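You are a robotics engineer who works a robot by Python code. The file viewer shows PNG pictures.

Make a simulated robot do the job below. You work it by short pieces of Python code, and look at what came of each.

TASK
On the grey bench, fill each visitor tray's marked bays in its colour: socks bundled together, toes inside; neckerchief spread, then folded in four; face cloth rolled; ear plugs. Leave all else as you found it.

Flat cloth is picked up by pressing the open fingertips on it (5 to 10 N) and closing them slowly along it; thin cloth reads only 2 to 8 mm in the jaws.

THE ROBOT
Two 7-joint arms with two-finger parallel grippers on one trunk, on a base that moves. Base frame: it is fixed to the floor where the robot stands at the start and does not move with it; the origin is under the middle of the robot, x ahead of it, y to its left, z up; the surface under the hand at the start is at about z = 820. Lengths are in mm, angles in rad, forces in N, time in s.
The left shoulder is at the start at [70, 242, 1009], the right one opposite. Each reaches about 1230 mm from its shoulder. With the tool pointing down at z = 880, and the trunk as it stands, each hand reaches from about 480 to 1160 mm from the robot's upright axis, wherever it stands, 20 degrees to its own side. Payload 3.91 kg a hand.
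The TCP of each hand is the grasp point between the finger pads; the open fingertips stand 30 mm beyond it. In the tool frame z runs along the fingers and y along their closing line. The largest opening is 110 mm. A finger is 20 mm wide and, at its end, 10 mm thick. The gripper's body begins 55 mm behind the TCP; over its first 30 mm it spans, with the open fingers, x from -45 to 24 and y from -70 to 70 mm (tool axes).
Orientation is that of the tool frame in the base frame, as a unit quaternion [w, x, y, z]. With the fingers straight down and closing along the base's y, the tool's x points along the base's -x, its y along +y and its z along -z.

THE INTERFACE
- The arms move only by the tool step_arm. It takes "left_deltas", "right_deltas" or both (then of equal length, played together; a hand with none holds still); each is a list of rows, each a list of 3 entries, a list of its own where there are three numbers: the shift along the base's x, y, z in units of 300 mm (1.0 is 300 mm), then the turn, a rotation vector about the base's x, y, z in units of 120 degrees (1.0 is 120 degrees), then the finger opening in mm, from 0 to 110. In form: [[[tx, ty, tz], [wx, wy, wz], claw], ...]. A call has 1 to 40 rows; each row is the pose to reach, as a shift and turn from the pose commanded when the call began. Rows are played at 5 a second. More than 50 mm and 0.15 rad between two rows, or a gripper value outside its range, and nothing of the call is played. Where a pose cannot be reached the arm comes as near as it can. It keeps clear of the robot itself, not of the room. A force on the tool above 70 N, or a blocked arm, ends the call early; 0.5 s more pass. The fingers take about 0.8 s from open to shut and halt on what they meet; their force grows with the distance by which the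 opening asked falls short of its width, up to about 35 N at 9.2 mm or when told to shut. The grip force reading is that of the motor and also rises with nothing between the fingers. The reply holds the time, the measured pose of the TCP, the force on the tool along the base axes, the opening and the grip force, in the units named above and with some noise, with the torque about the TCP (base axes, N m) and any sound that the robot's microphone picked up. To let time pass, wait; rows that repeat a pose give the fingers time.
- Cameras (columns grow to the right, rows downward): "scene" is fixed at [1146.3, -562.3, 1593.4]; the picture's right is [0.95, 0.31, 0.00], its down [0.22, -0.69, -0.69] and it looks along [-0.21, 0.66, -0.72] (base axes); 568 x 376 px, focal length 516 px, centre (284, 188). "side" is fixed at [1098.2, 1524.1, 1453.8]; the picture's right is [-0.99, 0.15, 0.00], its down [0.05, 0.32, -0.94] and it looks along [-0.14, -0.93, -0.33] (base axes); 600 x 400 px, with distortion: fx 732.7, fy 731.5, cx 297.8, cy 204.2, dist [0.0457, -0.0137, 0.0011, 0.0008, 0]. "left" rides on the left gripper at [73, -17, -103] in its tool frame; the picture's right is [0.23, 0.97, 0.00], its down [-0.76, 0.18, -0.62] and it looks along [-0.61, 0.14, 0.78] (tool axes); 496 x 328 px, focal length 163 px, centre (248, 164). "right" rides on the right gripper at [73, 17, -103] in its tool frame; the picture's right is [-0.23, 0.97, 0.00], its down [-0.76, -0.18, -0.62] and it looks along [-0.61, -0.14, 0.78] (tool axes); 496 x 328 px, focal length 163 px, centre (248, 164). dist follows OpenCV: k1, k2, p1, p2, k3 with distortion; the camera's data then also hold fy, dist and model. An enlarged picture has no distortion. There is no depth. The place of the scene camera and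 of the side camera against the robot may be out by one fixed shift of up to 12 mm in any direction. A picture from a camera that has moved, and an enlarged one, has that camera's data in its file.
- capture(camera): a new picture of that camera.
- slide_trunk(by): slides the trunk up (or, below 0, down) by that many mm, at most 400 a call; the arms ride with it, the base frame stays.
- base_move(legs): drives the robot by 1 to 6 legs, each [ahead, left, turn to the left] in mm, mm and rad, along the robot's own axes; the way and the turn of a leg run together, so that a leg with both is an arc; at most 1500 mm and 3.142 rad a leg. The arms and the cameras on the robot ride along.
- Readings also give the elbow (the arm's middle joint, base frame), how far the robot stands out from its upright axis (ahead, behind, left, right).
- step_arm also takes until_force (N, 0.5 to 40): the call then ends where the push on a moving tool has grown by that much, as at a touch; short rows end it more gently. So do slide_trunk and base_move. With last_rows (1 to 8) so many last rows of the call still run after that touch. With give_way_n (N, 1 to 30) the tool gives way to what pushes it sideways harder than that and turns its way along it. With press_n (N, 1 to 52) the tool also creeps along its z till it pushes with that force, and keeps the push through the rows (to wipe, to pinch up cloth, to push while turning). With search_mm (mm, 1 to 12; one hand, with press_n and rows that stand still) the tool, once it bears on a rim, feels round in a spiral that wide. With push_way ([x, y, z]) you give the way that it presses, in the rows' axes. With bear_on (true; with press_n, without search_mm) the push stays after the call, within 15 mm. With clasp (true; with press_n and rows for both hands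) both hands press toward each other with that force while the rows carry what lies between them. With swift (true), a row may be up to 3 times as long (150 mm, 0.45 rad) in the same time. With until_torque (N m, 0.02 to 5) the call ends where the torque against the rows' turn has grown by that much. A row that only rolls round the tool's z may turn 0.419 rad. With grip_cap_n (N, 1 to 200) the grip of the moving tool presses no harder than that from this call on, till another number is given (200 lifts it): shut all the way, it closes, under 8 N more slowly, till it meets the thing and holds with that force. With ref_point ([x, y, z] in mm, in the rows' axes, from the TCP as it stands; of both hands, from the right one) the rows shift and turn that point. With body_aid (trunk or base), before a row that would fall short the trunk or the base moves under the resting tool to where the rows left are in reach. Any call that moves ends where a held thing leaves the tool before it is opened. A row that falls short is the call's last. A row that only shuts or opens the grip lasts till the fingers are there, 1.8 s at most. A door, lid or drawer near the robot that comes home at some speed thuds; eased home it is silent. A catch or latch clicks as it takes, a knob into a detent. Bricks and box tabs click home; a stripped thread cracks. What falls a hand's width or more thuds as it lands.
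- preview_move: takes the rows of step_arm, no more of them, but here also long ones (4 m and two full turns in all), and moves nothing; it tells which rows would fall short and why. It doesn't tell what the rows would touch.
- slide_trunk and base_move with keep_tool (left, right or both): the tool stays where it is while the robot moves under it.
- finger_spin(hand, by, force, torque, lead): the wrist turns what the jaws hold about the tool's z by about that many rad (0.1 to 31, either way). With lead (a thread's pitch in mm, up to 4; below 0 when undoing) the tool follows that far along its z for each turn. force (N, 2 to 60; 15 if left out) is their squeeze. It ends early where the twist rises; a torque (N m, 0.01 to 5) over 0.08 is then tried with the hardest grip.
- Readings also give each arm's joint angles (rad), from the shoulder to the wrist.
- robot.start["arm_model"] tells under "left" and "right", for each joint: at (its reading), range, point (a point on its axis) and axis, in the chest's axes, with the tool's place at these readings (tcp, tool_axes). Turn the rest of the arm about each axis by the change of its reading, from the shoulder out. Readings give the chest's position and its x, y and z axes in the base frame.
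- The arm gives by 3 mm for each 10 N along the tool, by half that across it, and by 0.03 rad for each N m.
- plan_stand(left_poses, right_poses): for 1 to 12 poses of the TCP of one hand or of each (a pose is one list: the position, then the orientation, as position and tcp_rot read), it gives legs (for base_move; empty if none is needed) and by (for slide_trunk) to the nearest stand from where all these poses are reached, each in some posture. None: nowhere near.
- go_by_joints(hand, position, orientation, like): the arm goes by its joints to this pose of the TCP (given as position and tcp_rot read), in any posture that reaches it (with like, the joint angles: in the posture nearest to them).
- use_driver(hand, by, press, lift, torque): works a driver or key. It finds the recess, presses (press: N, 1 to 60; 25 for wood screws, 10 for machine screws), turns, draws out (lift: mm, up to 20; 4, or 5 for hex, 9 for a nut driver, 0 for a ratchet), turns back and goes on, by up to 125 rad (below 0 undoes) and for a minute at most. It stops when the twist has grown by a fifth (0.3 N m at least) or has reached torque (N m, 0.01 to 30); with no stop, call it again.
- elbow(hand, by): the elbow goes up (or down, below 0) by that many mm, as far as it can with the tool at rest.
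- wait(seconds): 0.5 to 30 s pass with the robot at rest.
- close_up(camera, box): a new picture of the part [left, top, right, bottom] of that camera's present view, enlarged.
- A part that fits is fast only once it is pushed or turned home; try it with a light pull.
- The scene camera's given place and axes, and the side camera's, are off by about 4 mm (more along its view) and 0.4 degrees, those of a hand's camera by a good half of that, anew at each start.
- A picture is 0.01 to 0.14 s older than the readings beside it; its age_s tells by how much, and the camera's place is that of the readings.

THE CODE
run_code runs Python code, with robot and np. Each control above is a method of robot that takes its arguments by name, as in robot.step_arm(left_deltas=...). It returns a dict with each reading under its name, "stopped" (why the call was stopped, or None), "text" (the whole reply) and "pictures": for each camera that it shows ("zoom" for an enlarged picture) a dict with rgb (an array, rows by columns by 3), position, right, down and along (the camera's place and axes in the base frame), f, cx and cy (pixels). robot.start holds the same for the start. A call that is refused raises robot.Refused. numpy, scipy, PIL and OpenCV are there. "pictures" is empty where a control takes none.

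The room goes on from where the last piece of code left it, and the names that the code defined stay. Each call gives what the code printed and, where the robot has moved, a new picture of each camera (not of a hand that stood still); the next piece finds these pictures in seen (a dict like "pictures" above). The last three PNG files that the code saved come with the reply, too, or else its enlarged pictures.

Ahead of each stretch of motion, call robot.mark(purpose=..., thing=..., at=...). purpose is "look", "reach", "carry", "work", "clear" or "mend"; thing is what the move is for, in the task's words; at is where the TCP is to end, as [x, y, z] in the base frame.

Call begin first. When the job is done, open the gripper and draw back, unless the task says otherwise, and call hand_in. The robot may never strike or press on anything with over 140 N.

Request:
begin()

```text
The code runs in /workdir/runs/start0.
t: 0.0
left_position: [615.9, 307.7, 996.6]
left_tcp_rot: [-0.001, 0.0, 1.0, 0.0]
left_contact_force: [0.0, 0.0, 0.0]
left_wrist_torque: [0.0, 0.0, 0.0]
left_finger_gap: 109.9
left_grip_force: 0.0
left_joint angles: [1.974, 1.114, -1.656, 2.131, 1.862, -1.707, 1.03]
left_elbow: [321.0, 711.0, 1113.0]
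right_position: [831.0, -310.3, 966.3]
right_tcp_rot: [-0.001, 0.0, 1.0, -0.001]
right_contact_force: [0.0, 0.0, 0.0]
right_wrist_torque: [0.0, 0.0, 0.0]
right_finger_gap: 109.9
right_grip_force: 0.2
right_joint angles: [1.775, 0.862, -1.571, 1.625, 1.707, -1.712, 0.773]
right_elbow: [442.0, -629.0, 1086.0]
trunk travel left (down, up): [-454.0, 486.0]
robot x, y, heading: [1.5, -0.4, -0.002]
stands out: [890.0, 270.0, 800.0, 710.0]
chest position: [9.0, 0.4, 1008.4]
chest axes: [[1.0, -0.0001, -0.009], [0.0001, 1.0, -0.0004], [0.009, 0.0004, 1.0]]
at 0 s; pictures: scene, right, left, side
```

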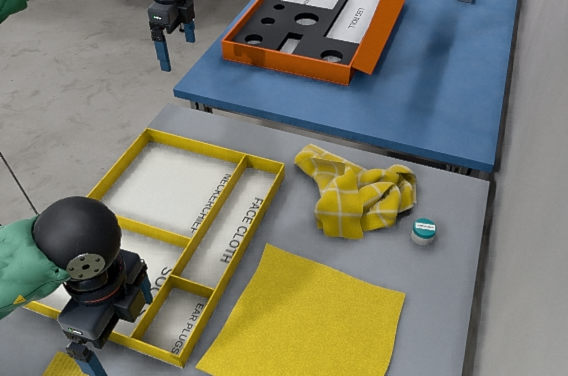

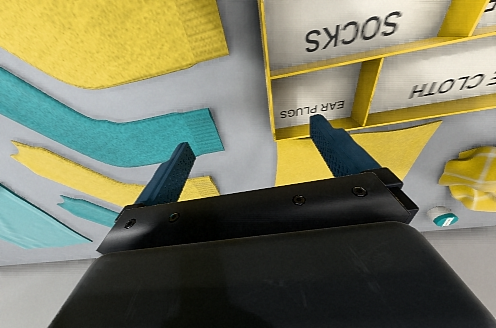

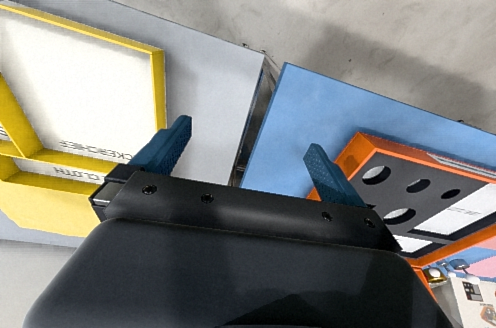

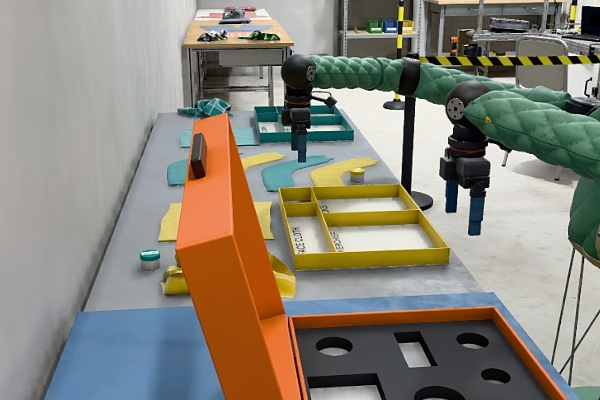

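```python
import numpy as np, cv2
from PIL import Image
print(robot.start.keys())
for k,v in robot.start['pictures'].items():
    print(k, {a:(b if a!='rgb' else b.shape) for a,b in v.items()})
print(robot.start['arm_model'])
r=robot.close_up(camera='side', box=[130,80,430,280])
print(r['text'])
Image.fromarray(r['pictures']['zoom']['rgb']).save('z1.png')
print({a:(b if a!='rgb' else b.shape) for a,b in r['pictures']['zoom'].items()})
r=robot.close_up(camera='side', box=[150,85,270,165])
Image.fromarray(r['pictures']['zoom']['rgb']).save('z2.png')
r=robot.close_up(camera='side', box=[240,90,390,190])
Image.fromarray(r['pictures']['zoom']['rgb']).save('z3.png')
```

```text
dict_keys(['stopped', 'text', 't', 'left_position', 'left_tcp_rot', 'left_contact_force', 'left_wrist_torque', 'left_finger_gap', 'left_grip_force', 'left_joint angles', 'left_elbow', 'right_position', 'right_tcp_rot', 'right_contact_force', 'right_wrist_torque', 'right_finger_gap', 'right_grip_force', 'right_joint angles', 'right_elbow', 'trunk travel left (down, up)', 'robot x, y, heading', 'stands out', 'chest position', 'chest axes', 'pictures', 'arm_model'])
scene {'position': array([1146.3, -562.3, 1593.4]), 'right': array([0.9516, 0.3072, 0.    ]), 'down': array([ 0.2223, -0.6884, -0.6904]), 'along': array([-0.2121,  0.657 , -0.7234]), 'f': 516.5, 'cx': 284.0, 'cy': 188.0, 'age_s': 0.048, 'rgb': (376, 568, 3)}
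right {'position': array([ 758.1, -292.6, 1069. ]), 'right': array([ 0.2292,  0.9733, -0.0025]), 'down': array([ 0.7622, -0.1779,  0.6224]), 'along': array([ 0.6054, -0.1445, -0.7827]), 'f': 162.7, 'cx': 248.0, 'cy': 164.0, 'age_s': 0.054, 'rgb': (328, 496, 3)}
left {'position': array([ 543.6,  290.7, 1099.8]), 'right': array([-2.256e-01,  9.742e-01,  3.000e-04]), 'down': array([0.763 , 0.1765, 0.6218]), 'along': array([ 0.6058,  0.1406, -0.7831]), 'f': 162.7, 'cx': 248.0, 'cy': 164.0, 'age_s': 0.032, 'rgb': (328, 496, 3)}
side {'position': array([1098.2, 1524.1, 1453.8]), 'right': array([-0.9894,  0.1452,  0.    ]), 'down': array([ 0.0476,  0.3245, -0.9447]), 'along': array([-0.1371, -0.9347, -0.3279]), 'f': 732.7, 'cx': 297.8, 'cy': 204.2, 'fy': 731.5, 'dist': array([ 0.0457, -0.0137,  0.0011,  0.0008,  0.    ]), 'model': 'radial', 'age_s': 0.054, 'rgb': (400, 600, 3)}
{'left': {'at': [1.97432, 1.11369, -1.65667, 2.13052, 1.86192, -1.70641, 1.02922], 'range': [[-1.15192, 2.96706], [-0.40143, 2.56563], [-2.56563, 2.56563], [0.03491, 2.51327], [-2.86234, 2.86234], [-2.00713, 2.00713], [-3.00197, 3.00197]], 'point': [[60.9, 155.5, 1.4], [60.9, 242.1, 1.4], [126.5, 387.7, 30.1], [311.3, 711.0, 107.6], [422.0, 594.9, 141.5], [594.7, 306.7, 190.0], [595.6, 306.7, 135.0]], 'axis': [[0.0, -1.0, -0.0004], [-0.4008, -0.0004, 0.9161], [-0.4043, -0.8973, -0.1773], [0.3288, 0.0383, -0.9436], [-0.5085, 0.8491, -0.1428], [-0.8567, -0.5156, -0.0152], [-0.017, -0.0013, 0.9999]], 'slides': [False, False, False, False, False, False, False], 'tcp': [597.9, 306.9, 0.0], 'tool_axes': [[-0.9999, -0.0002, -0.017], [-0.0002, 1.0, 0.0013], [0.017, 0.0013, -0.9999]]}, 'right': {'at': [1.77465, 0.86149, -1.5708, 1.6249, 1.70641, -1.71269, 0.77336], 'range': [[-1.15192, 2.96706], [-0.40143, 2.56563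], [-2.56563, 2.56563], [0.03491, 2.51327], [-2.86234, 2.86234], [-2.00713, 2.00713], [-3.00197, 3.00197]], 'point': [[60.9, -156.3, 1.2], [60.9, -242.9, 1.2], [164.2, -366.0, 23.5], [432.7, -629.1, 81.4], [570.6, -545.5, 111.2], [810.3, -310.8, 163.1], [811.3, -310.9, 108.1]], 'axis': [[0.0, -1.0, -0.0004], [0.2112, 0.0004, -0.9774], [0.6366, -0.7589, 0.1372], [-0.2112, -0.0004, 0.9774], [0.7061, 0.6914, 0.1529], [0.6982, -0.7158, 0.0123], [0.0169, -0.0007, -0.9999]], 'slides': [False, False, False, False, False, False, False], 'tcp': [813.5, -311.0, -26.9], 'tool_axes': [[-0.9999, 0.0004, -0.0169], [0.0005, 1.0, -0.0007], [0.0169, -0.0007, -0.9999]]}}
1.98 times; it has an f, cx and cy of its own
{'position': array([1098.2, 1524.1, 1453.8]), 'right': array([-0.9894,  0.1452,  0.    ]), 'down': array([ 0.0476,  0.3245, -0.9447]), 'along': array([-0.1371, -0.9347, -0.3279]), 'f': 1448.8, 'cx': 335.1, 'cy': 245.7, 'age_s': 0.054, 'rgb': (396, 600, 3)}
at 0 s; pictures: z1.png, z2.png, z3.png
```

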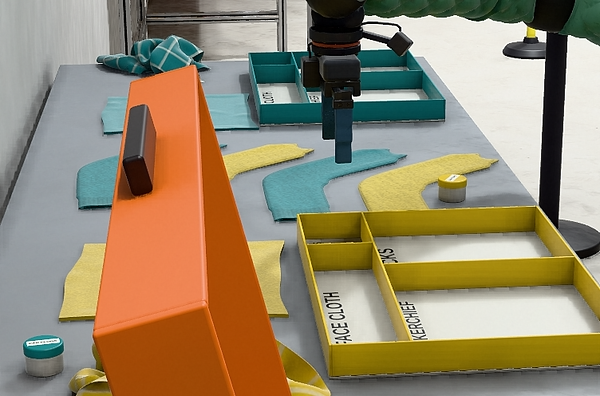

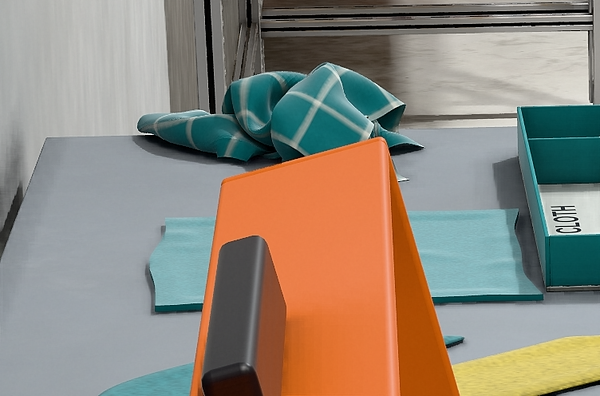

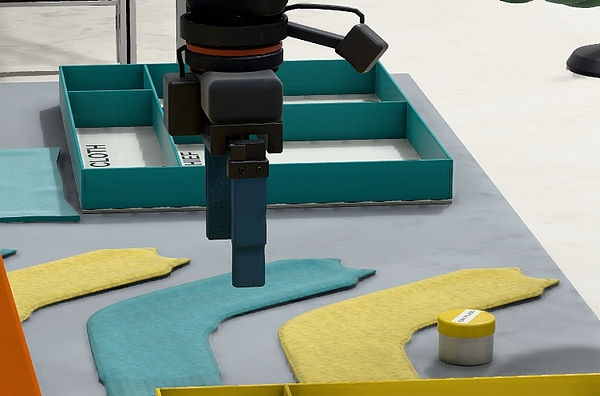

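```python
def ray(p,u,v):
    x=(u-p['cx'])/p['f']; y=(v-p['cy'])/p.get('fy',p['f'])
    if 'dist' in p:
        K=np.array([[p['f'],0,p['cx']],[0,p['fy'],p['cy']],[0,0,1]])
        q=cv2.undistortPoints(np.array([[[u,v]]],float),K,np.array(p['dist']))[0,0]; x,y=q
    d=np.array(p['along'])+x*np.array(p['right'])+y*np.array(p['down'])
    return d/np.linalg.norm(d)
def hit(p,u,v,z=820):
    d=ray(p,u,v); o=np.array(p['position']); t=(z-o[2])/d[2]
    return o+t*d
def proj(p,P):
    P=np.asarray(P,float); D=P-np.array(p['position'])
    zc=D@np.array(p['along']); x=(D@np.array(p['right']))/zc; y=(D@np.array(p['down']))/zc
    if 'dist' in p:
        k1,k2,p1,p2,k3=p['dist']; r2=x*x+y*y; c=1+k1*r2+k2*r2*r2+k3*r2**3
        x,y=x*c+2*p1*x*y+p2*(r2+2*x*x), y*c+p1*(r2+2*y*y)+2*p2*x*y
    u=p['cx']+p['f']*x; v=p['cy']+p.get('fy',p['f'])*y
    u=np.where(zc>1,u,-1e4); v=np.where(zc>1,v,-1e4)
    return np.stack([u,v],-1)
def tri(obs):
    A=np.zeros((3,3)); b=np.zeros(3)
    for p,u,v in obs:
        d=ray(p,u,v); M=np.eye(3)-np.outer(d,d); A+=M; b+=M@np.array(p['position'])
    X=np.linalg.solve(A,b)
    res=[np.linalg.norm(np.cross(X-np.array(p['position']),ray(p,u,v))) for p,u,v in obs]
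    return X,res
def ortho(p,x0,x1,y0,y1,z=820,s=1.0,grid=50,name=None,marks=()):
    # picture: up = +x, left = +y
    W=int((y1-y0)*s); H=int((x1-x0)*s)
    ys=y1-(np.arange(W)+.5)/s; xs=x1-(np.arange(H)+.5)/s
    Y,X=np.meshgrid(ys,xs); P=np.stack([X,Y,np.full_like(X,z)],-1)
    uv=proj(p,P).astype(np.float32)
    im=cv2.remap(np.ascontiguousarray(p['rgb']),uv[...,0]-0.5,uv[...,1]-0.5,cv2.INTER_CUBIC,borderValue=(0,0,0))
    if grid:
        ov=im.copy()
        for x in range(int(np.ceil(x0/grid))*grid,int(x1)+1,grid):
            r=int((x1-x)*s); cv2.line(ov,(0,r),(W,r),(255,0,0),1)
        for y in range(int(np.ceil(y0/grid))*grid,int(y1)+1,grid):
            c=int((y1-y)*s); cv2.line(ov,(c,0),(c,H),(255,0,0),1)
        im=cv2.addWeighted(im,0.75,ov,0.25,0)
        st=grid if grid*s>=45 else 2*grid
        for x in range(int(np.ceil(x0/st))*st,int(x1)+1,st):
            r=int((x1-x)*s); cv2.putText(im,str(x),(2,r-2),0,0.38,(255,0,255),1,cv2.LINE_AA)
        for y in range(int(np.ceil(y0/st))*st,int(y1)+1,st):
            c=int((y1-y)*s); cv2.putText(im,str(y),(c+2,H-4),0,0.38,(255,0,255),1,cv2.LINE_AA)
    for m in marks:
        cv2.circle(im,(int((y1-m[1])*s),int((x1-m[0])*s)),3,(255,0,0),-1)
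    if name: Image.fromarray(im).save(name)
    return im
S=robot.start['pictures']
ortho(S['scene'],500,1300,-500,400,s=1,name='a.png')
ortho(S['side'],500,1300,-1600,400,s=0.6,name='b.png')
ortho(S['right'],500,1300,-1200,200,s=0.8,name='c.png')
```

```text
at 0 s; pictures: a.png, b.png, c.png
```

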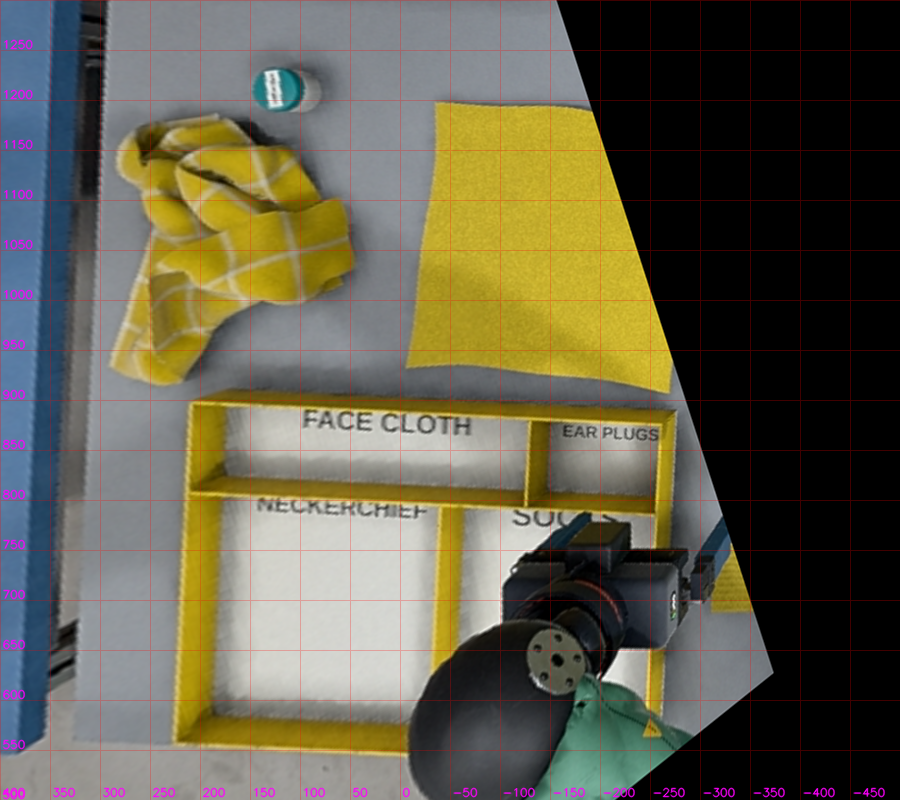

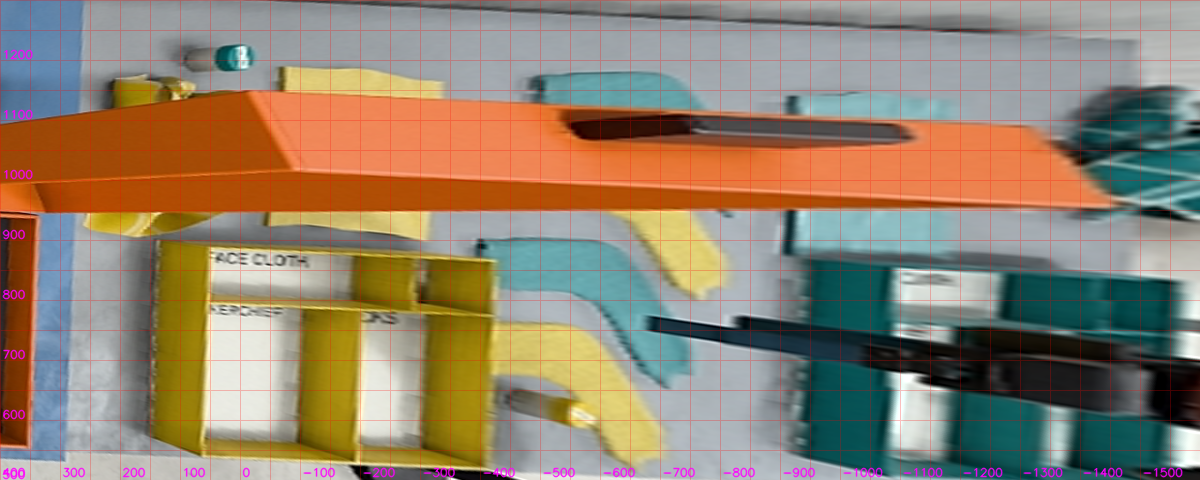

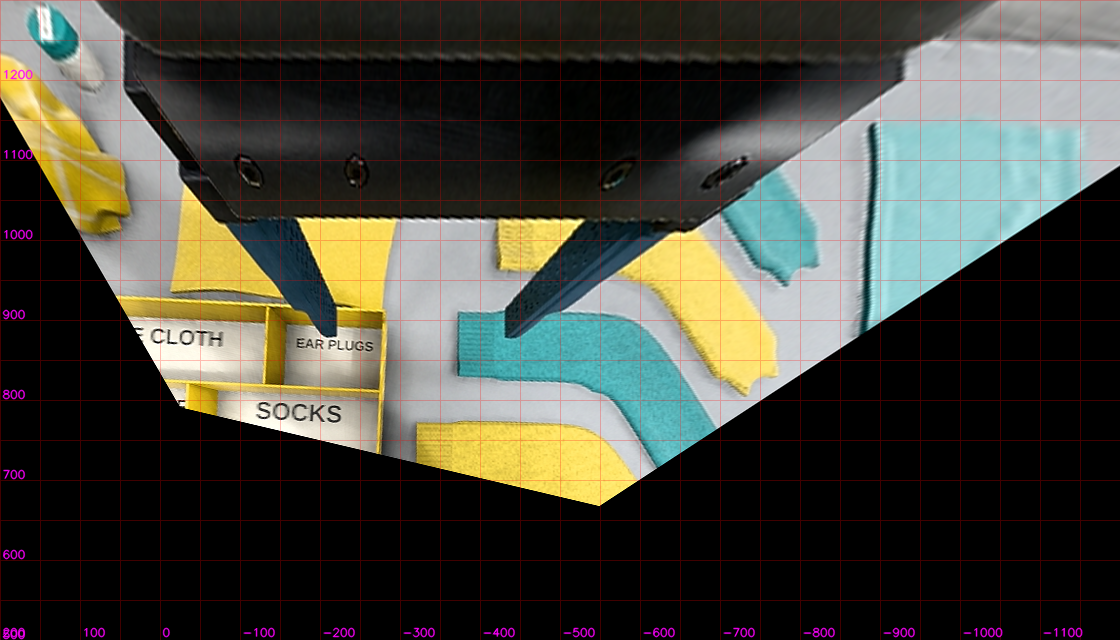

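```python
import time
def zoom(cam,box,name=None):
    r=robot.close_up(camera=cam, box=[int(b) for b in box]); p=r['pictures']['zoom']
    if name: Image.fromarray(p['rgb']).save(name)
    return p
z1=zoom('scene',[280,125,450,250],'a.png')
z2=zoom('right',[0,60,240,240],'b.png')
z3=zoom('side',[340,0,600,260],'c.png')
print('stanchion base', hit(S['side'],410,200,0), hit(S['side'],434,201,0),hit(S['side'],398,107,0))
print('chair', hit(S['side'],556,180,0),hit(S['side'],503,165,0))
```

```text
stanchion base [-2.03259272e+02 -2.59830503e+03  2.27373675e-13] [ -342.6757886  -2558.76416802     0.        ] [ -900.80656621 -5352.23447622     0.        ]
chair [-1279.09690509 -2859.12595837     0.        ] [-1079.90827604 -3253.36070486     0.        ]
at 0 s; pictures: a.png, b.png, c.png
```

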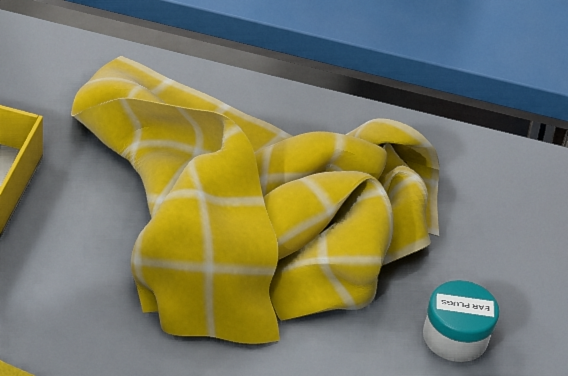

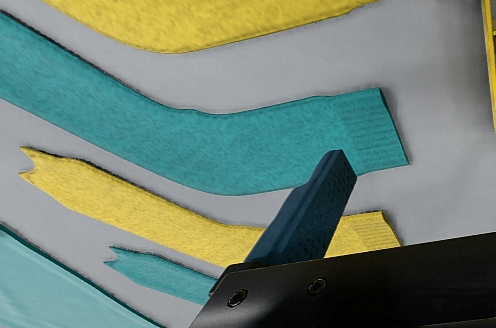

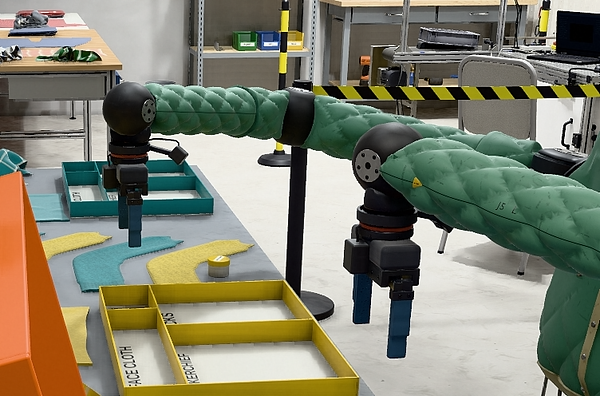

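```python
def hires(cam,n=3,box=None):
    # tiles of close-ups stitched into one large picture with one camera model
    base=robot.capture(camera=cam)['pictures'][cam]
    H,W=base['rgb'].shape[:2]
    if box is None: box=[0,0,W,H]
    tiles=[]
    w=W/n; h=H/n
    nx=int(np.ceil((box[2]-box[0])/(w*0.95))); ny=int(np.ceil((box[3]-box[1])/(h*0.95)))
    xs=np.linspace(box[0],max(box[0],box[2]-w),nx); ys=np.linspace(box[1],max(box[1],box[3]-h),ny)
    for y in ys:
        for x in xs:
            x=min(x,W-w); y=min(y,H-h)
            tiles.append(zoom(cam,[x,y,min(W,x+w),min(H,y+h)]))
    f=base['f']*n; cx=(base['cx']-box[0])*n; cy=(base['cy']-box[1])*n
    out=np.zeros((int((box[3]-box[1])*n),int((box[2]-box[0])*n),3),np.uint8)
    U,V=np.meshgrid(np.arange(out.shape[1])+.5,np.arange(out.shape[0])+.5)
    for t in tiles:
        u=((U-cx)/f*t['f']+t['cx']-.5).astype(np.float32); v=((V-cy)/f*t['f']+t['cy']-.5).astype(np.float32)
        m=(u>=-1)&(v>=-1)&(u<=t['rgb'].shape[1])&(v<=t['rgb'].shape[0])
        im=cv2.remap(np.ascontiguousarray(t['rgb']),u,v,cv2.INTER_LINEAR,borderMode=cv2.BORDER_REPLICATE)
        out[m]=im[m]
    t=tiles[0]
    return dict(rgb=out,position=t['position'],right=t['right'],down=t['down'],along=t['along'],f=f,cx=cx,cy=cy)
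def save(p,name): Image.fromarray(p['rgb'] if isinstance(p,dict) else p).save(name)
t0=time.time()
R0=hires('right',3,[0,0,496,270]); SD0=hires('side',4,[110,90,470,310]); SC0=hires('scene',2)
print(time.time()-t0)
save(R0,'a.png'); save(SD0,'b.png'); save(SC0,'c.png')
```

```text
9.529553890228271
at 0 s; pictures: a.png, b.png, c.png
```

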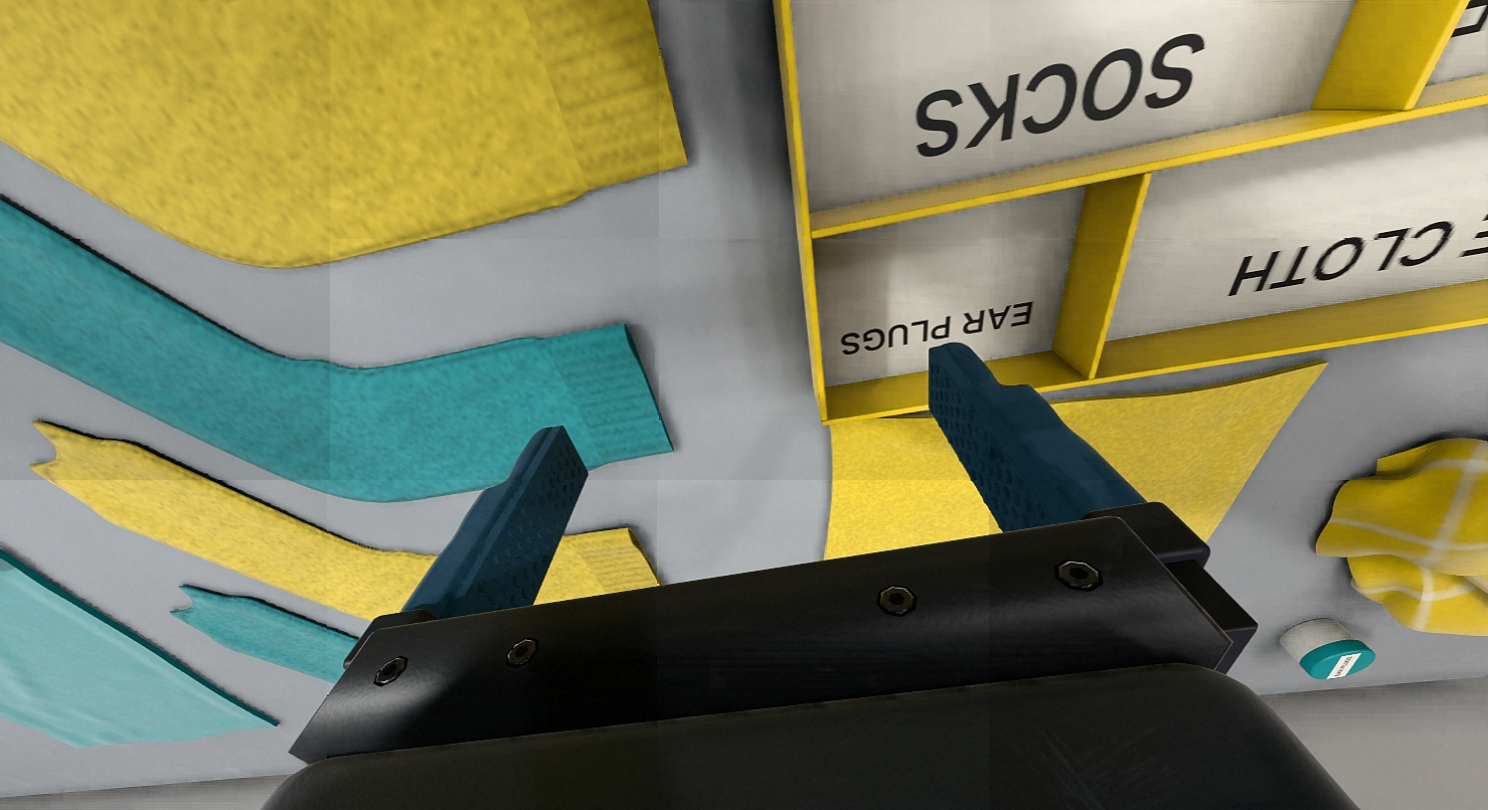

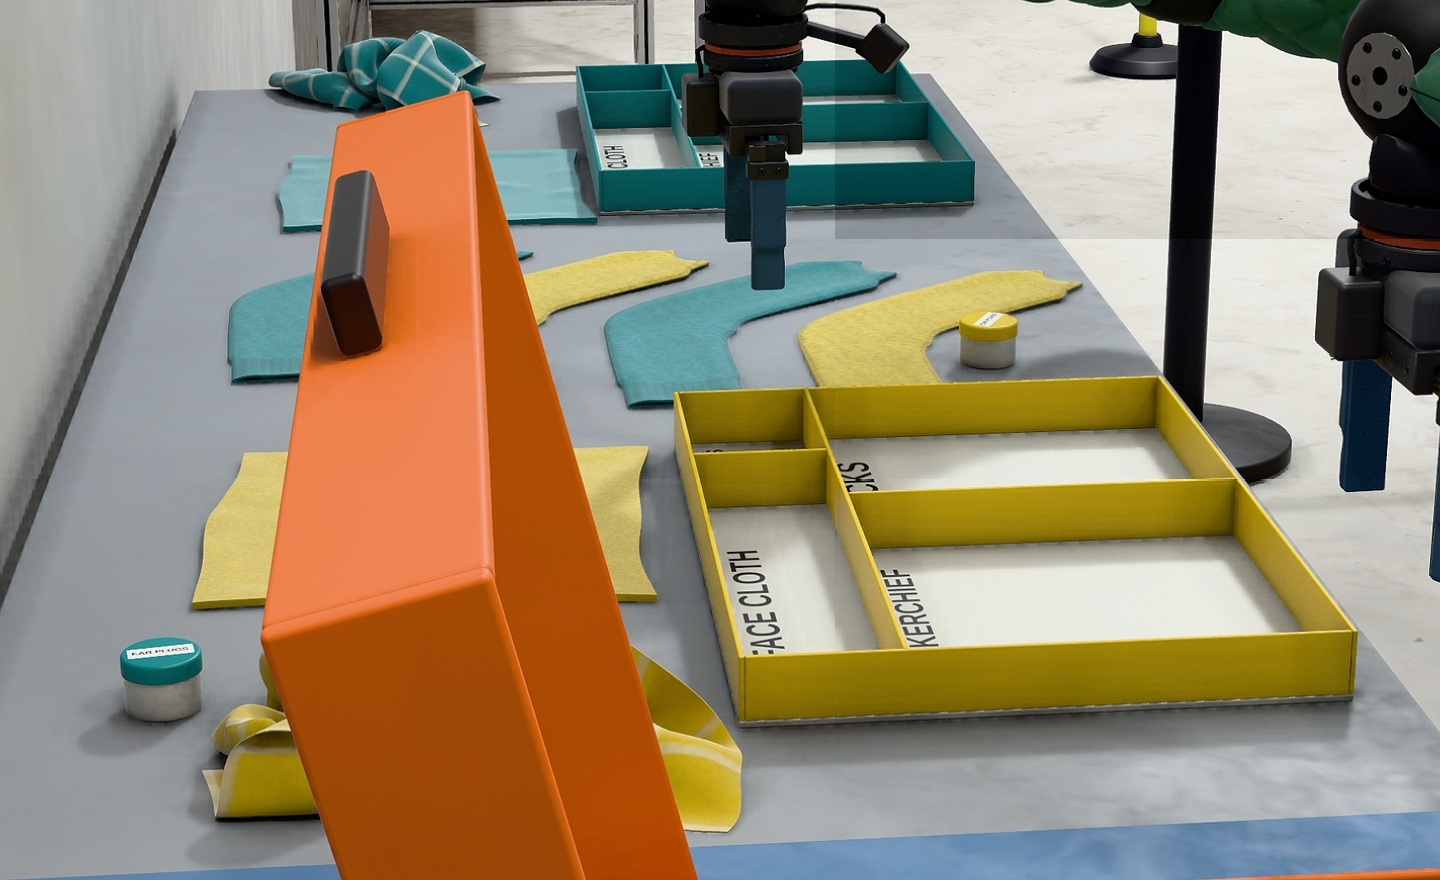

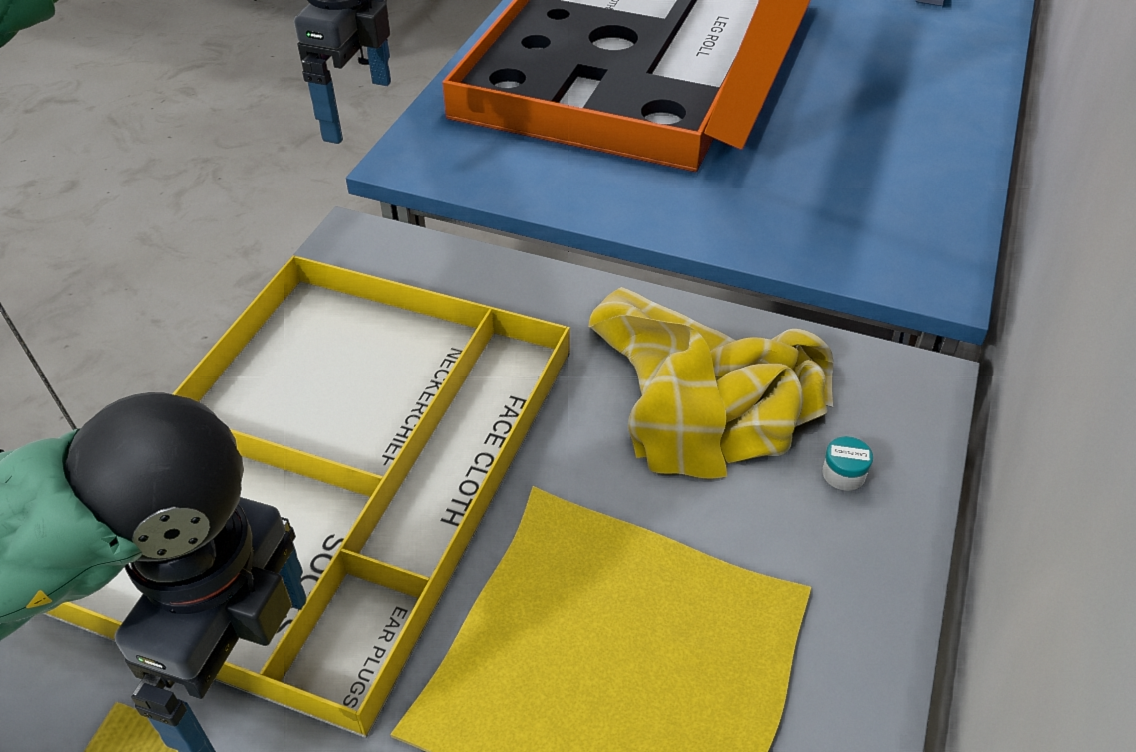

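```python
np.set_printoptions(precision=1,suppress=True)
def T(name,*o):
    X,res=tri(o); print(name,X,np.round(res,1)); return X
T('tray far right',(R0,823,421),(SD0,675,393),(SC0,359,711))
T('tray far left',(SD0,738,657),(SC0,570,327))
T('tray near left',(SD0,1357,630),(SC0,295,257))
T('tray div1',(R0,1150,172),(SD0,828,450),(SC0,343,549))
T('tray div2',(R0,1094,378),(SD0,691,454),(SC0,429,579))
T('tray div3',(SD0,846,492),(SC0,384,478))
T('tray div4',(SD0,906,649),(SC0,492,308))
T('fc near left',(R0,1326,362),(SD0,657,595),(SC0,532,486))
T('fc near right',(SD0,648,446),(SC0,391,735))
T('fc far left',(SD0,192,602),(SC0,811,586))
T('B cuff far',(R0,672,451),(SD0,627,402))
T('C toe',(R0,35,421),(SD0,709,262))
T('teal pot top',(R0,1347,665),(SD0,161,651),(SC0,850,453))
print('tray near right',hit(SD0,1162,376,865))
for n,u,v in [('teal tray a',593,169),('b',974,161),('c',577,66),('d',900,60)]: print(n,hit(SD0,u,v,865))
for n,u,v in [('bench far right',195,90),('near right',930,74),('front',1440,738),('front2',1082,275)]: print(n,hit(SD0,u,v,820))
for n,u,v in [('bench near left',335,207),('far left',978,362),('far',925,750)]: print(n,hit(SC0,u,v,820))
print('yellow pot top',hit(SD0,989,320,858), 'bottom front',hit(SD0,987,369,820))
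ortho(R0,650,1200,-1000,-250,z=826,s=1.5,name='a.png');ortho(SD0,500,1200,-1000,-250,z=826,s=1.5,name='b.png');
```

```text
tray far right [ 885.8 -280.2  865.2] [4.5 3.  6. ]
tray far left [909.7 164.1 868. ] [4.4 4.4]
tray near left [588.1 179.6 867.8] [5.5 5.5]
tray div1 [ 809.4 -153.5  864.7] [4.4 5.6 6.2]
tray div2 [ 891.1 -158.   865. ] [3.8 3.3 4.9]
tray div3 [811.8 -71.1 867.6] [4.3 4.3]
tray div4 [823.5 167.2 867.8] [4.7 4.7]
fc near left [930.3 -18.1 829.9] [4.9 4.7 5.7]
fc near right [ 906.6 -273.5  832.8] [4.3 4.3]
fc far left [1192.1  -44.   833.2] [4.3 4.3]
B cuff far [ 904.5 -371.1  831.7] [1.8 1.8]
C toe [ 803.2 -707.3  835.2] [2. 2.]
teal pot top [1202.    88.8  857. ] [4.3 4.7 6.1]
tray near right [ 557.7 -276.9  865. ]
teal tray a [ 876.9 -915.9  865. ]
b [ 548.5 -897.4  865. ]
c [  851.4 -1352.7   865. ]
d [  527.7 -1335.3   865. ]
bench far right [ 1233.3 -1507.5   820. ]
near right [  467.  -1476.5   820. ]
front [545.4 207.5 820. ]
front2 [ 505.8 -684.5  820. ]
bench near left [559.6 325.  820. ]
far left [1322.4  291.5  820. ]
far [1303.  -153.9  820. ]
yellow pot top [ 637.2 -445.2  858. ] bottom front [ 636.7 -449.1  820. ]
at 0 s; pictures: a.png, b.png
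```

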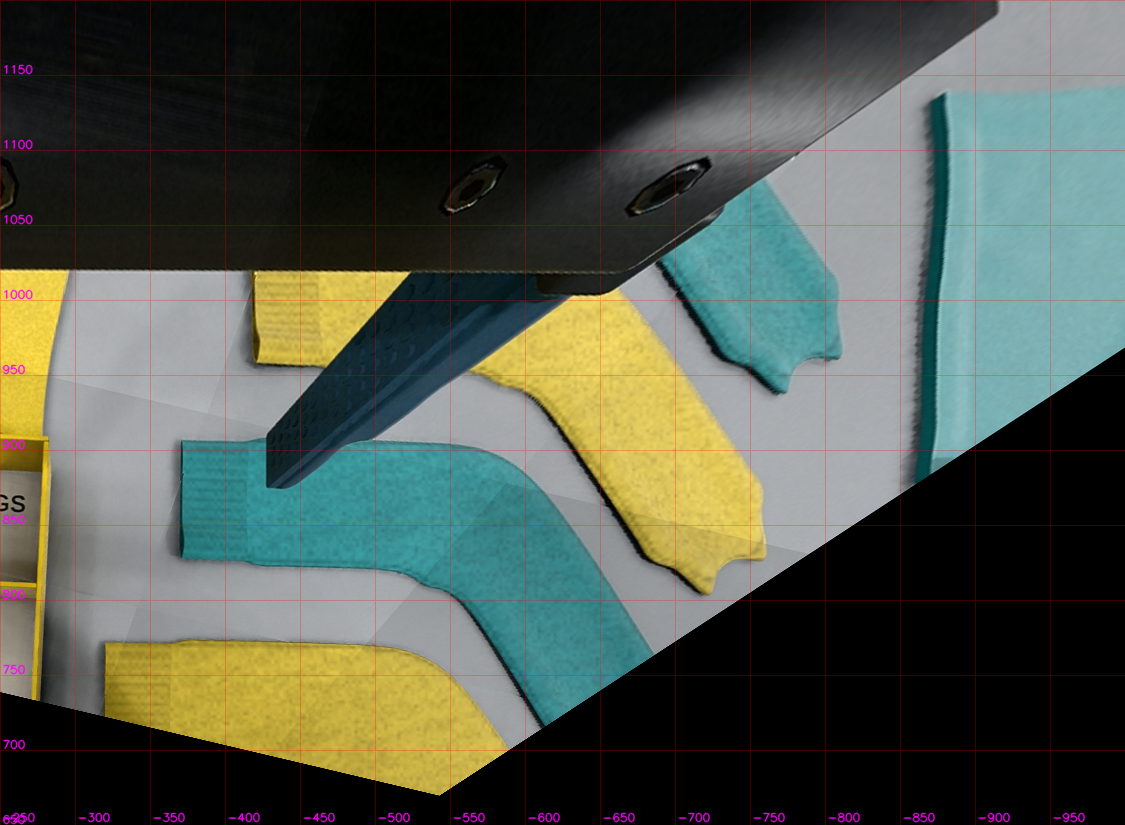

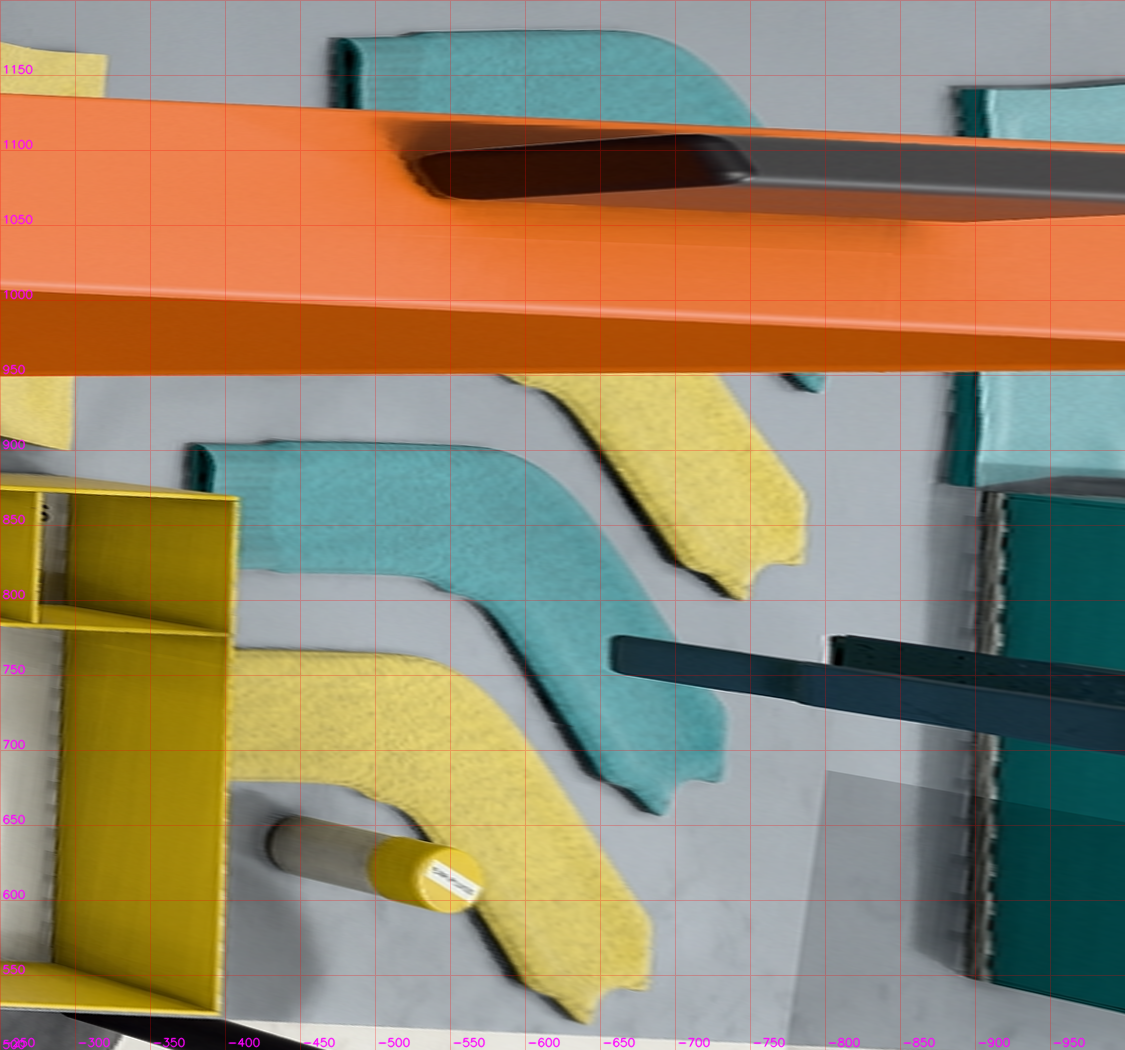

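```python
a=zoom('side',[250,165,310,205],'a.png')
b=zoom('side',[150,215,210,255],'b.png')
c=zoom('right',[0,125,80,178],'c.png')
```

```text
at 0 s; pictures: a.png, b.png, c.png
```

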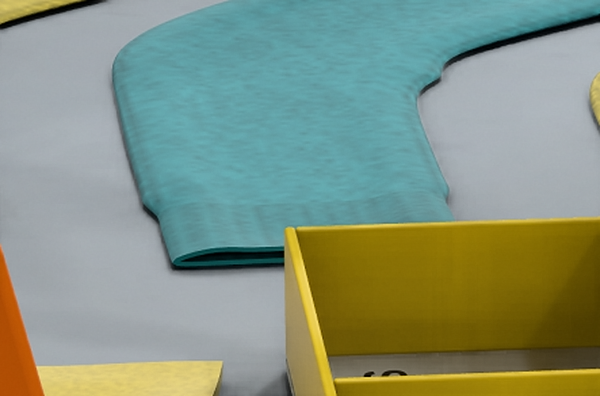

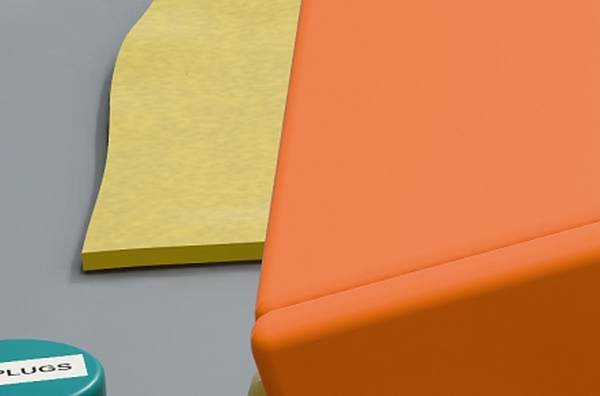

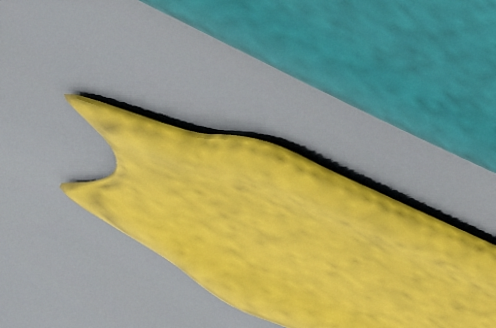

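```python
from scipy.spatial.transform import Rotation as Rot, Slerp
from scipy.optimize import least_squares
from scipy.interpolate import CubicSpline, PchipInterpolator
AM=robot.start['arm_model']
ST=dict(robot.start)
def q2R(q): return Rot.from_quat([q[1],q[2],q[3],q[0]])
def R2q(R):
    q=R.as_quat(); return [float(q[3]),float(q[0]),float(q[1]),float(q[2])]
RD=q2R([0,0,1,0])
def ori(yaw=0,tilt=0,tdir=0):
    """tool down, yawed (deg; 0: closing along y, camera on the robot's side); then the fingers lean by tilt so that they point toward heading tdir"""
    R=Rot.from_euler('z',yaw,degrees=True)*RD
    a=np.radians(tdir); d=np.array([np.cos(a),np.sin(a),0]); ax=np.cross([0,0,-1],d)
    return Rot.from_rotvec(ax*np.radians(tilt))*R
def fk(h,q):
    m=AM[h]; R=np.eye(3); t=np.zeros(3); pts=[]
    for i in range(7):
        p=np.array(m['point'][i]); a=np.array(m['axis'][i]); a=a/np.linalg.norm(a)
        pts.append(R@p+t)
        Ri=Rot.from_rotvec(a*(q[i]-m['at'][i])).as_matrix()
        t=t+R@(p-Ri@p); R=R@Ri
    return R@np.array(m['tcp'])+t, R@np.array(m['tool_axes']).T, np.array(pts)
def chest(): return np.array(ST['chest position']), np.array(ST['chest axes']).T
def ik(h,P,R,q0=None,cp=None,cR=None,w=0.5):
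    if cp is None: cp,cR=chest()
    if cR is None: cR=np.eye(3)
    if q0 is None: q0=np.array(ST[h+'_joint angles'])
    Pl=cR.T@(np.array(P)-cp); Rl=cR.T@R.as_matrix(); rg=np.array(AM[h]['range'])
    def f(q):
        p,Rm,_=fk(h,q)
        return np.r_[p-Pl,300*Rot.from_matrix(Rm@Rl.T).as_rotvec(),w*(q-q0)]
    s=least_squares(f,np.clip(q0,rg[:,0]+.04,rg[:,1]-.04),bounds=(rg[:,0]+.03,rg[:,1]-.03))
    e=np.linalg.norm(s.fun[:6]); pts=fk(h,s.x)[2]@cR.T+cp
    return s.x,e,pts
np.set_printoptions(precision=2,suppress=True)
for dz in (0,120,220):
    cp=np.array([70,-620,1008+dz])
    print('trunk',dz)
    for h,P,R in [('left',[1135,-545,855],ori(-90)),('left',[1135,-545,855],ori(90)),('right',[1015,-745,855],ori(35)),
                  ('right',[700,-690,850],ori(35,50,215)),('right',[760,-650,880],ori(35,50,35)),
                  ('left',[950,-500,850],ori(-90,45,180)),('left',[950,-500,850],ori(-90,45,0)),('left',[750,-500,850],ori(0,45,180))]:
        q,e,pts=ik(h,P,R,cp=cp); print(h,P,q,round(e,1),pts[3].round())
```

```text
trunk 0
left [1135, -545, 855] [ 1.64  0.11 -1.71  0.57  1.72 -1.56 -1.11] 0.0 [ 671. -356. 1044.]
left [1135, -545, 855] [ 1.65  0.11 -1.78  0.57  1.79 -1.54  2.03] 0.0 [ 671. -357. 1051.]
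right [1015, -745, 855] [ 1.63  0.45 -1.61  1.23  1.63 -1.58  0.16] 0.0 [  632. -1067.  1039.]
right [700, -690, 850] [ 1.8   0.41 -1.95  1.72  2.27 -1.98  0.66] 0.0 [  629. -1046.  1117.]
right [760, -650, 880] [ 1.45  0.79 -1.46  2.23  0.84 -1.08  0.98] 0.0 [  535. -1222.   969.]
left [950, -500, 850] [ 1.77  0.26 -2.12  0.94  2.46 -1.98 -0.98] 0.0 [ 655. -270. 1098.]
left [950, -500, 850] [ 1.86  0.63 -2.01  1.82  0.92 -1.03 -0.1 ] 0.0 [ 572.  -87. 1130.]
left [750, -500, 850] [ 1.65  0.61 -1.74  1.64  2.31 -1.86  1.08] 0.0 [ 593.  -97. 1043.]
trunk 120
left [1135, -545, 855] [ 1.52  0.09 -1.74  0.55  1.7  -1.45 -1.12] 0.0 [ 672. -363. 1102.]
left [1135, -545, 855] [ 1.54  0.09 -1.79  0.55  1.75 -1.43  2.02] 0.0 [ 672. -364. 1107.]
right [1015, -745, 855] [ 1.52  0.45 -1.66  1.22  1.57 -1.46  0.16] 0.0 [  634. -1064.  1103.]
right [700, -690, 850] [ 1.56  0.42 -1.87  1.68  2.07 -1.98  0.68] 0.0 [  639. -1050.  1119.]
right [760, -650, 880] [ 1.27  0.79 -1.52  2.2   0.61 -1.    1.01] 0.0 [  522. -1220.  1014.]
left [950, -500, 850] [ 1.53  0.28 -1.86  0.88  2.18 -1.98 -0.95] 0.0 [ 660. -262. 1102.]
left [950, -500, 850] [ 1.75  0.59 -2.1   1.79  0.74 -0.96  0.05] 0.0 [ 594. -105. 1197.]
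left [750, -500, 850] [ 1.52  0.59 -1.78  1.6   2.19 -1.77  1.01] 0.0 [ 599. -106. 1100.]
trunk 220
left [1135, -545, 855] [ 1.42  0.02 -1.76  0.39  1.69 -1.36 -1.2 ] 0.0 [ 666. -402. 1144.]
left [1135, -545, 855] [ 1.42  0.02 -1.8   0.39  1.73 -1.35  1.94] 0.0 [ 666. -402. 1146.]
right [1015, -745, 855] [ 1.42  0.42 -1.7   1.16  1.52 -1.35  0.14] 0.0 [  634. -1051.  1154.]
right [700, -690, 850] [ 1.38  0.41 -1.82  1.6   1.91 -1.98  0.66] 0.0 [  632. -1043.  1130.]
right [760, -650, 880] [ 1.12  0.77 -1.55  2.12  0.44 -0.92  1.03] 0.0 [  506. -1213.  1053.]
left [950, -500, 850] [ 1.36  0.24 -1.71  0.77  1.98 -1.98 -1.  ] 0.0 [ 653. -284. 1118.]
left [950, -500, 850] [ 1.64  0.54 -2.15  1.71  0.6  -0.91  0.16] 0.0 [ 610. -125. 1245.]
left [750, -500, 850] [ 1.4   0.56 -1.8   1.53  2.09 -1.71  0.94] 0.0 [ 601. -121. 1146.]
at 0 s; pictures: none, as the robot has not moved
```

```python
CMD={}
def upd(r,sync=None):
    for k,v in r.items():
        if k not in('pictures','text'): ST[k]=v
    for h in (sync or []):
        CMD[h]=[np.array(ST[h+'_position'],float),q2R(ST[h+'_tcp_rot']),CMD[h][2] if h in CMD else 110.]
    return r
upd(robot.start,['left','right'])
def show(r=None):
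    s=f"t={ST['t']} stop={ST.get('stopped')}"
    for h in('left','right'):
        s+=f"\n  {h[0].upper()} p={np.round(ST[h+'_position'],1)} F={np.round(ST[h+'_contact_force'],1)} gap={ST[h+'_finger_gap']} grip={ST[h+'_grip_force']} q={np.round(ST[h+'_joint angles'],2)}"
    print(s)
    if r is not None:
        known=('t:','left_','right_','trunk travel','robot x','stands out','chest')
        ex=[l for l in r['text'].split('\n') if not l.startswith(known)]
        if ex: print('  |',' '.join(ex))
def rows_for(h,keys):
    """keys: (row number, P, R, gap); None keeps the value"""
    P,R,g=CMD[h]; ts=[0]; Ps=[P]; Rs=[R]; gs=[g]
    for t,p,r,gg in keys:
        ts.append(t); Ps.append(Ps[-1] if p is None else np.array(p,float)); Rs.append(Rs[-1] if r is None else r); gs.append(gs[-1] if gg is None else gg)
    ts=np.array(ts,float); tt=np.arange(1,int(round(ts[-1]))+1)
    ex=np.r_[-1,ts,ts[-1]+1]; pad=lambda a: np.concatenate([[a[0]],a,[a[-1]]])
    Pi=PchipInterpolator(ex,pad(np.array(Ps)))(tt)
    ang=np.r_[0,np.cumsum([(Rs[i+1]*Rs[i].inv()).magnitude()+1e-6 for i in range(len(Rs)-1)])]
    ai=np.clip(PchipInterpolator(ex,pad(ang))(tt),0,ang[-1])
    Ri=Slerp(ang,Rot.concatenate(Rs))(ai)
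    gi=np.interp(tt,ts,gs)
    return [(Pi[i],Ri[i],float(gi[i])) for i in range(len(tt))]
def to_deltas(h,rows):
    P0,R0_,_=CMD[h]
    return [[[float(x) for x in (p-P0)/300],[float(x) for x in (r*R0_.inv()).as_rotvec()/np.radians(120)],float(np.clip(g,0,110))] for p,r,g in rows]
def steps(h,rows):
    pr=[tuple(CMD[h])]+list(rows)
    return max(np.linalg.norm(pr[i+1][0]-pr[i][0]) for i in range(len(rows))), max((pr[i+1][1]*pr[i][1].inv()).magnitude() for i in range(len(rows)))
def play(rows,preview=False,**kw):
    n=max(len(v) for v in rows.values())
    rows={h:list(v)+[v[-1]]*(n-len(v)) for h,v in rows.items()}
    for h,v in rows.items():
        d,a=steps(h,v)
        if preview: print(h,'rows',n,'max step',round(d,1),round(a,3))
        elif not kw.get('swift'): assert d<=50 and a<=0.15,(h,d,a)
    if preview:
        k=int(np.ceil(n/40)); idx=list(range(n-1,-1,-k))[::-1]
        r=robot.preview_move(**{h+'_deltas':to_deltas(h,[v[i] for i in idx]) for h,v in rows.items()}); print(r['text']); return r
    for i in range(0,n,40):
        r=robot.step_arm(**{h+'_deltas':to_deltas(h,v[i:i+40]) for h,v in rows.items()},**kw); upd(r)
        for h,v in rows.items():
            last=v[i:i+40][-1]
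            if r['stopped'] or 'press_n' in kw or 'give_way_n' in kw:
                Pm=np.array(ST[h+'_position'],float)
                CMD[h]=[Pm,q2R(ST[h+'_tcp_rot']) if r['stopped'] else last[1],last[2]]
            else: CMD[h]=[last[0],last[1],last[2]]
        if r['stopped']: break
    show(r); return r
def mv(L=None,R=None,**kw):
    rows={}
    if L: rows['left']=rows_for('left',L)
    if R: rows['right']=rows_for('right',R)
    return play(rows,**kw)
def mark(p,thing,at): robot.mark(purpose=p,thing=thing,at=[float(x) for x in at])
mark('reach','teal socks',[891,-930,1116])
r=upd(robot.slide_trunk(by=150),['left','right']); show(r)
r=upd(robot.base_move(legs=[[60,-620,0]]),['left','right']); show(r); print(ST['robot x, y, heading'],ST['stands out'])
```

```text
t=2.5 stop=None
  L p=[ 616.9  308.2 1145. ] F=[ 0.1 -0.1 -0.2] gap=109.9 grip=0.1 q=[ 1.98  1.12 -1.66  2.13  1.86 -1.7   1.03]
  R p=[ 831.9 -309.8 1115.3] F=[0.  0.  0.2] gap=109.9 grip=0.1 q=[ 1.78  0.86 -1.57  1.63  1.71 -1.71  0.78]
t=6.3 stop=None
  L p=[ 675.4 -301.2 1146.3] F=[-0.1  0.1  0. ] gap=109.9 grip=0.1 q=[ 1.98  1.12 -1.66  2.13  1.86 -1.71  1.03]
  R p=[ 895.9 -917.3 1116.9] F=[ 0.2 -0.1  0.1] gap=109.9 grip=0.1 q=[ 1.78  0.86 -1.57  1.63  1.71 -1.71  0.78]
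[60.2, -614.3, 0.009] [890.0, 270.0, 800.0, 710.0]
at 6 s; pictures: scene, right, left, side
```

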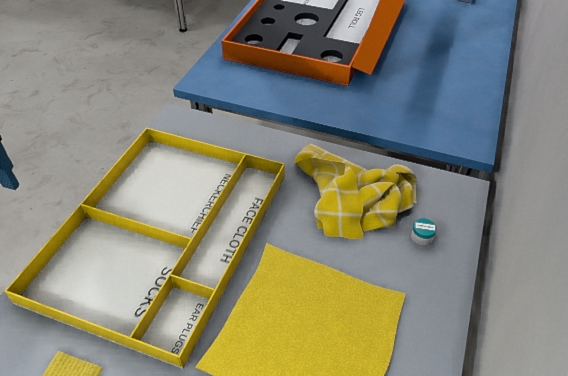

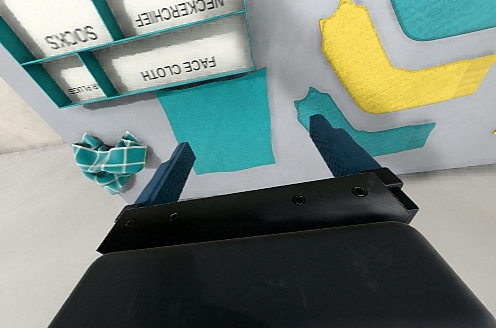

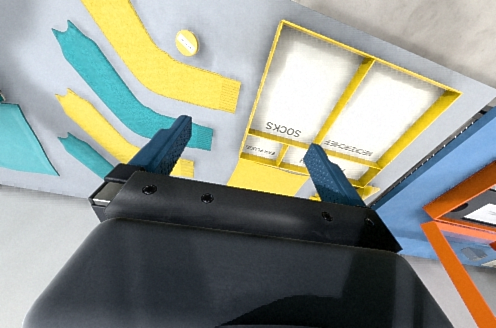

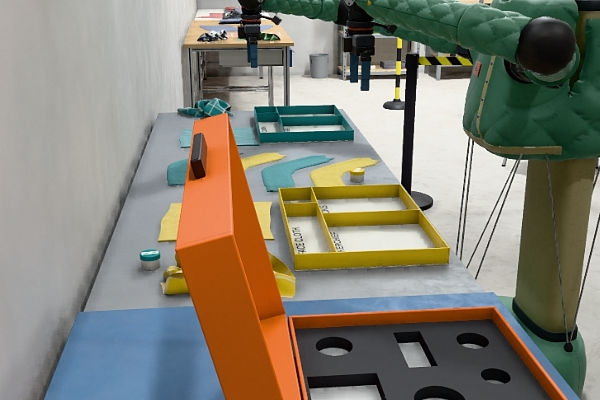

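```python
R1=hires('right',3,[0,0,496,220]); L1=hires('left',3,[0,0,496,220])
ortho(R1,650,1320,-1520,-350,z=828,s=1.25,name='a.png');ortho(L1,480,1150,-900,-150,z=828,s=1.5,name='b.png');
save(R1,'c.png')
```

```text
at 6 s; pictures: a.png, b.png, c.png
```

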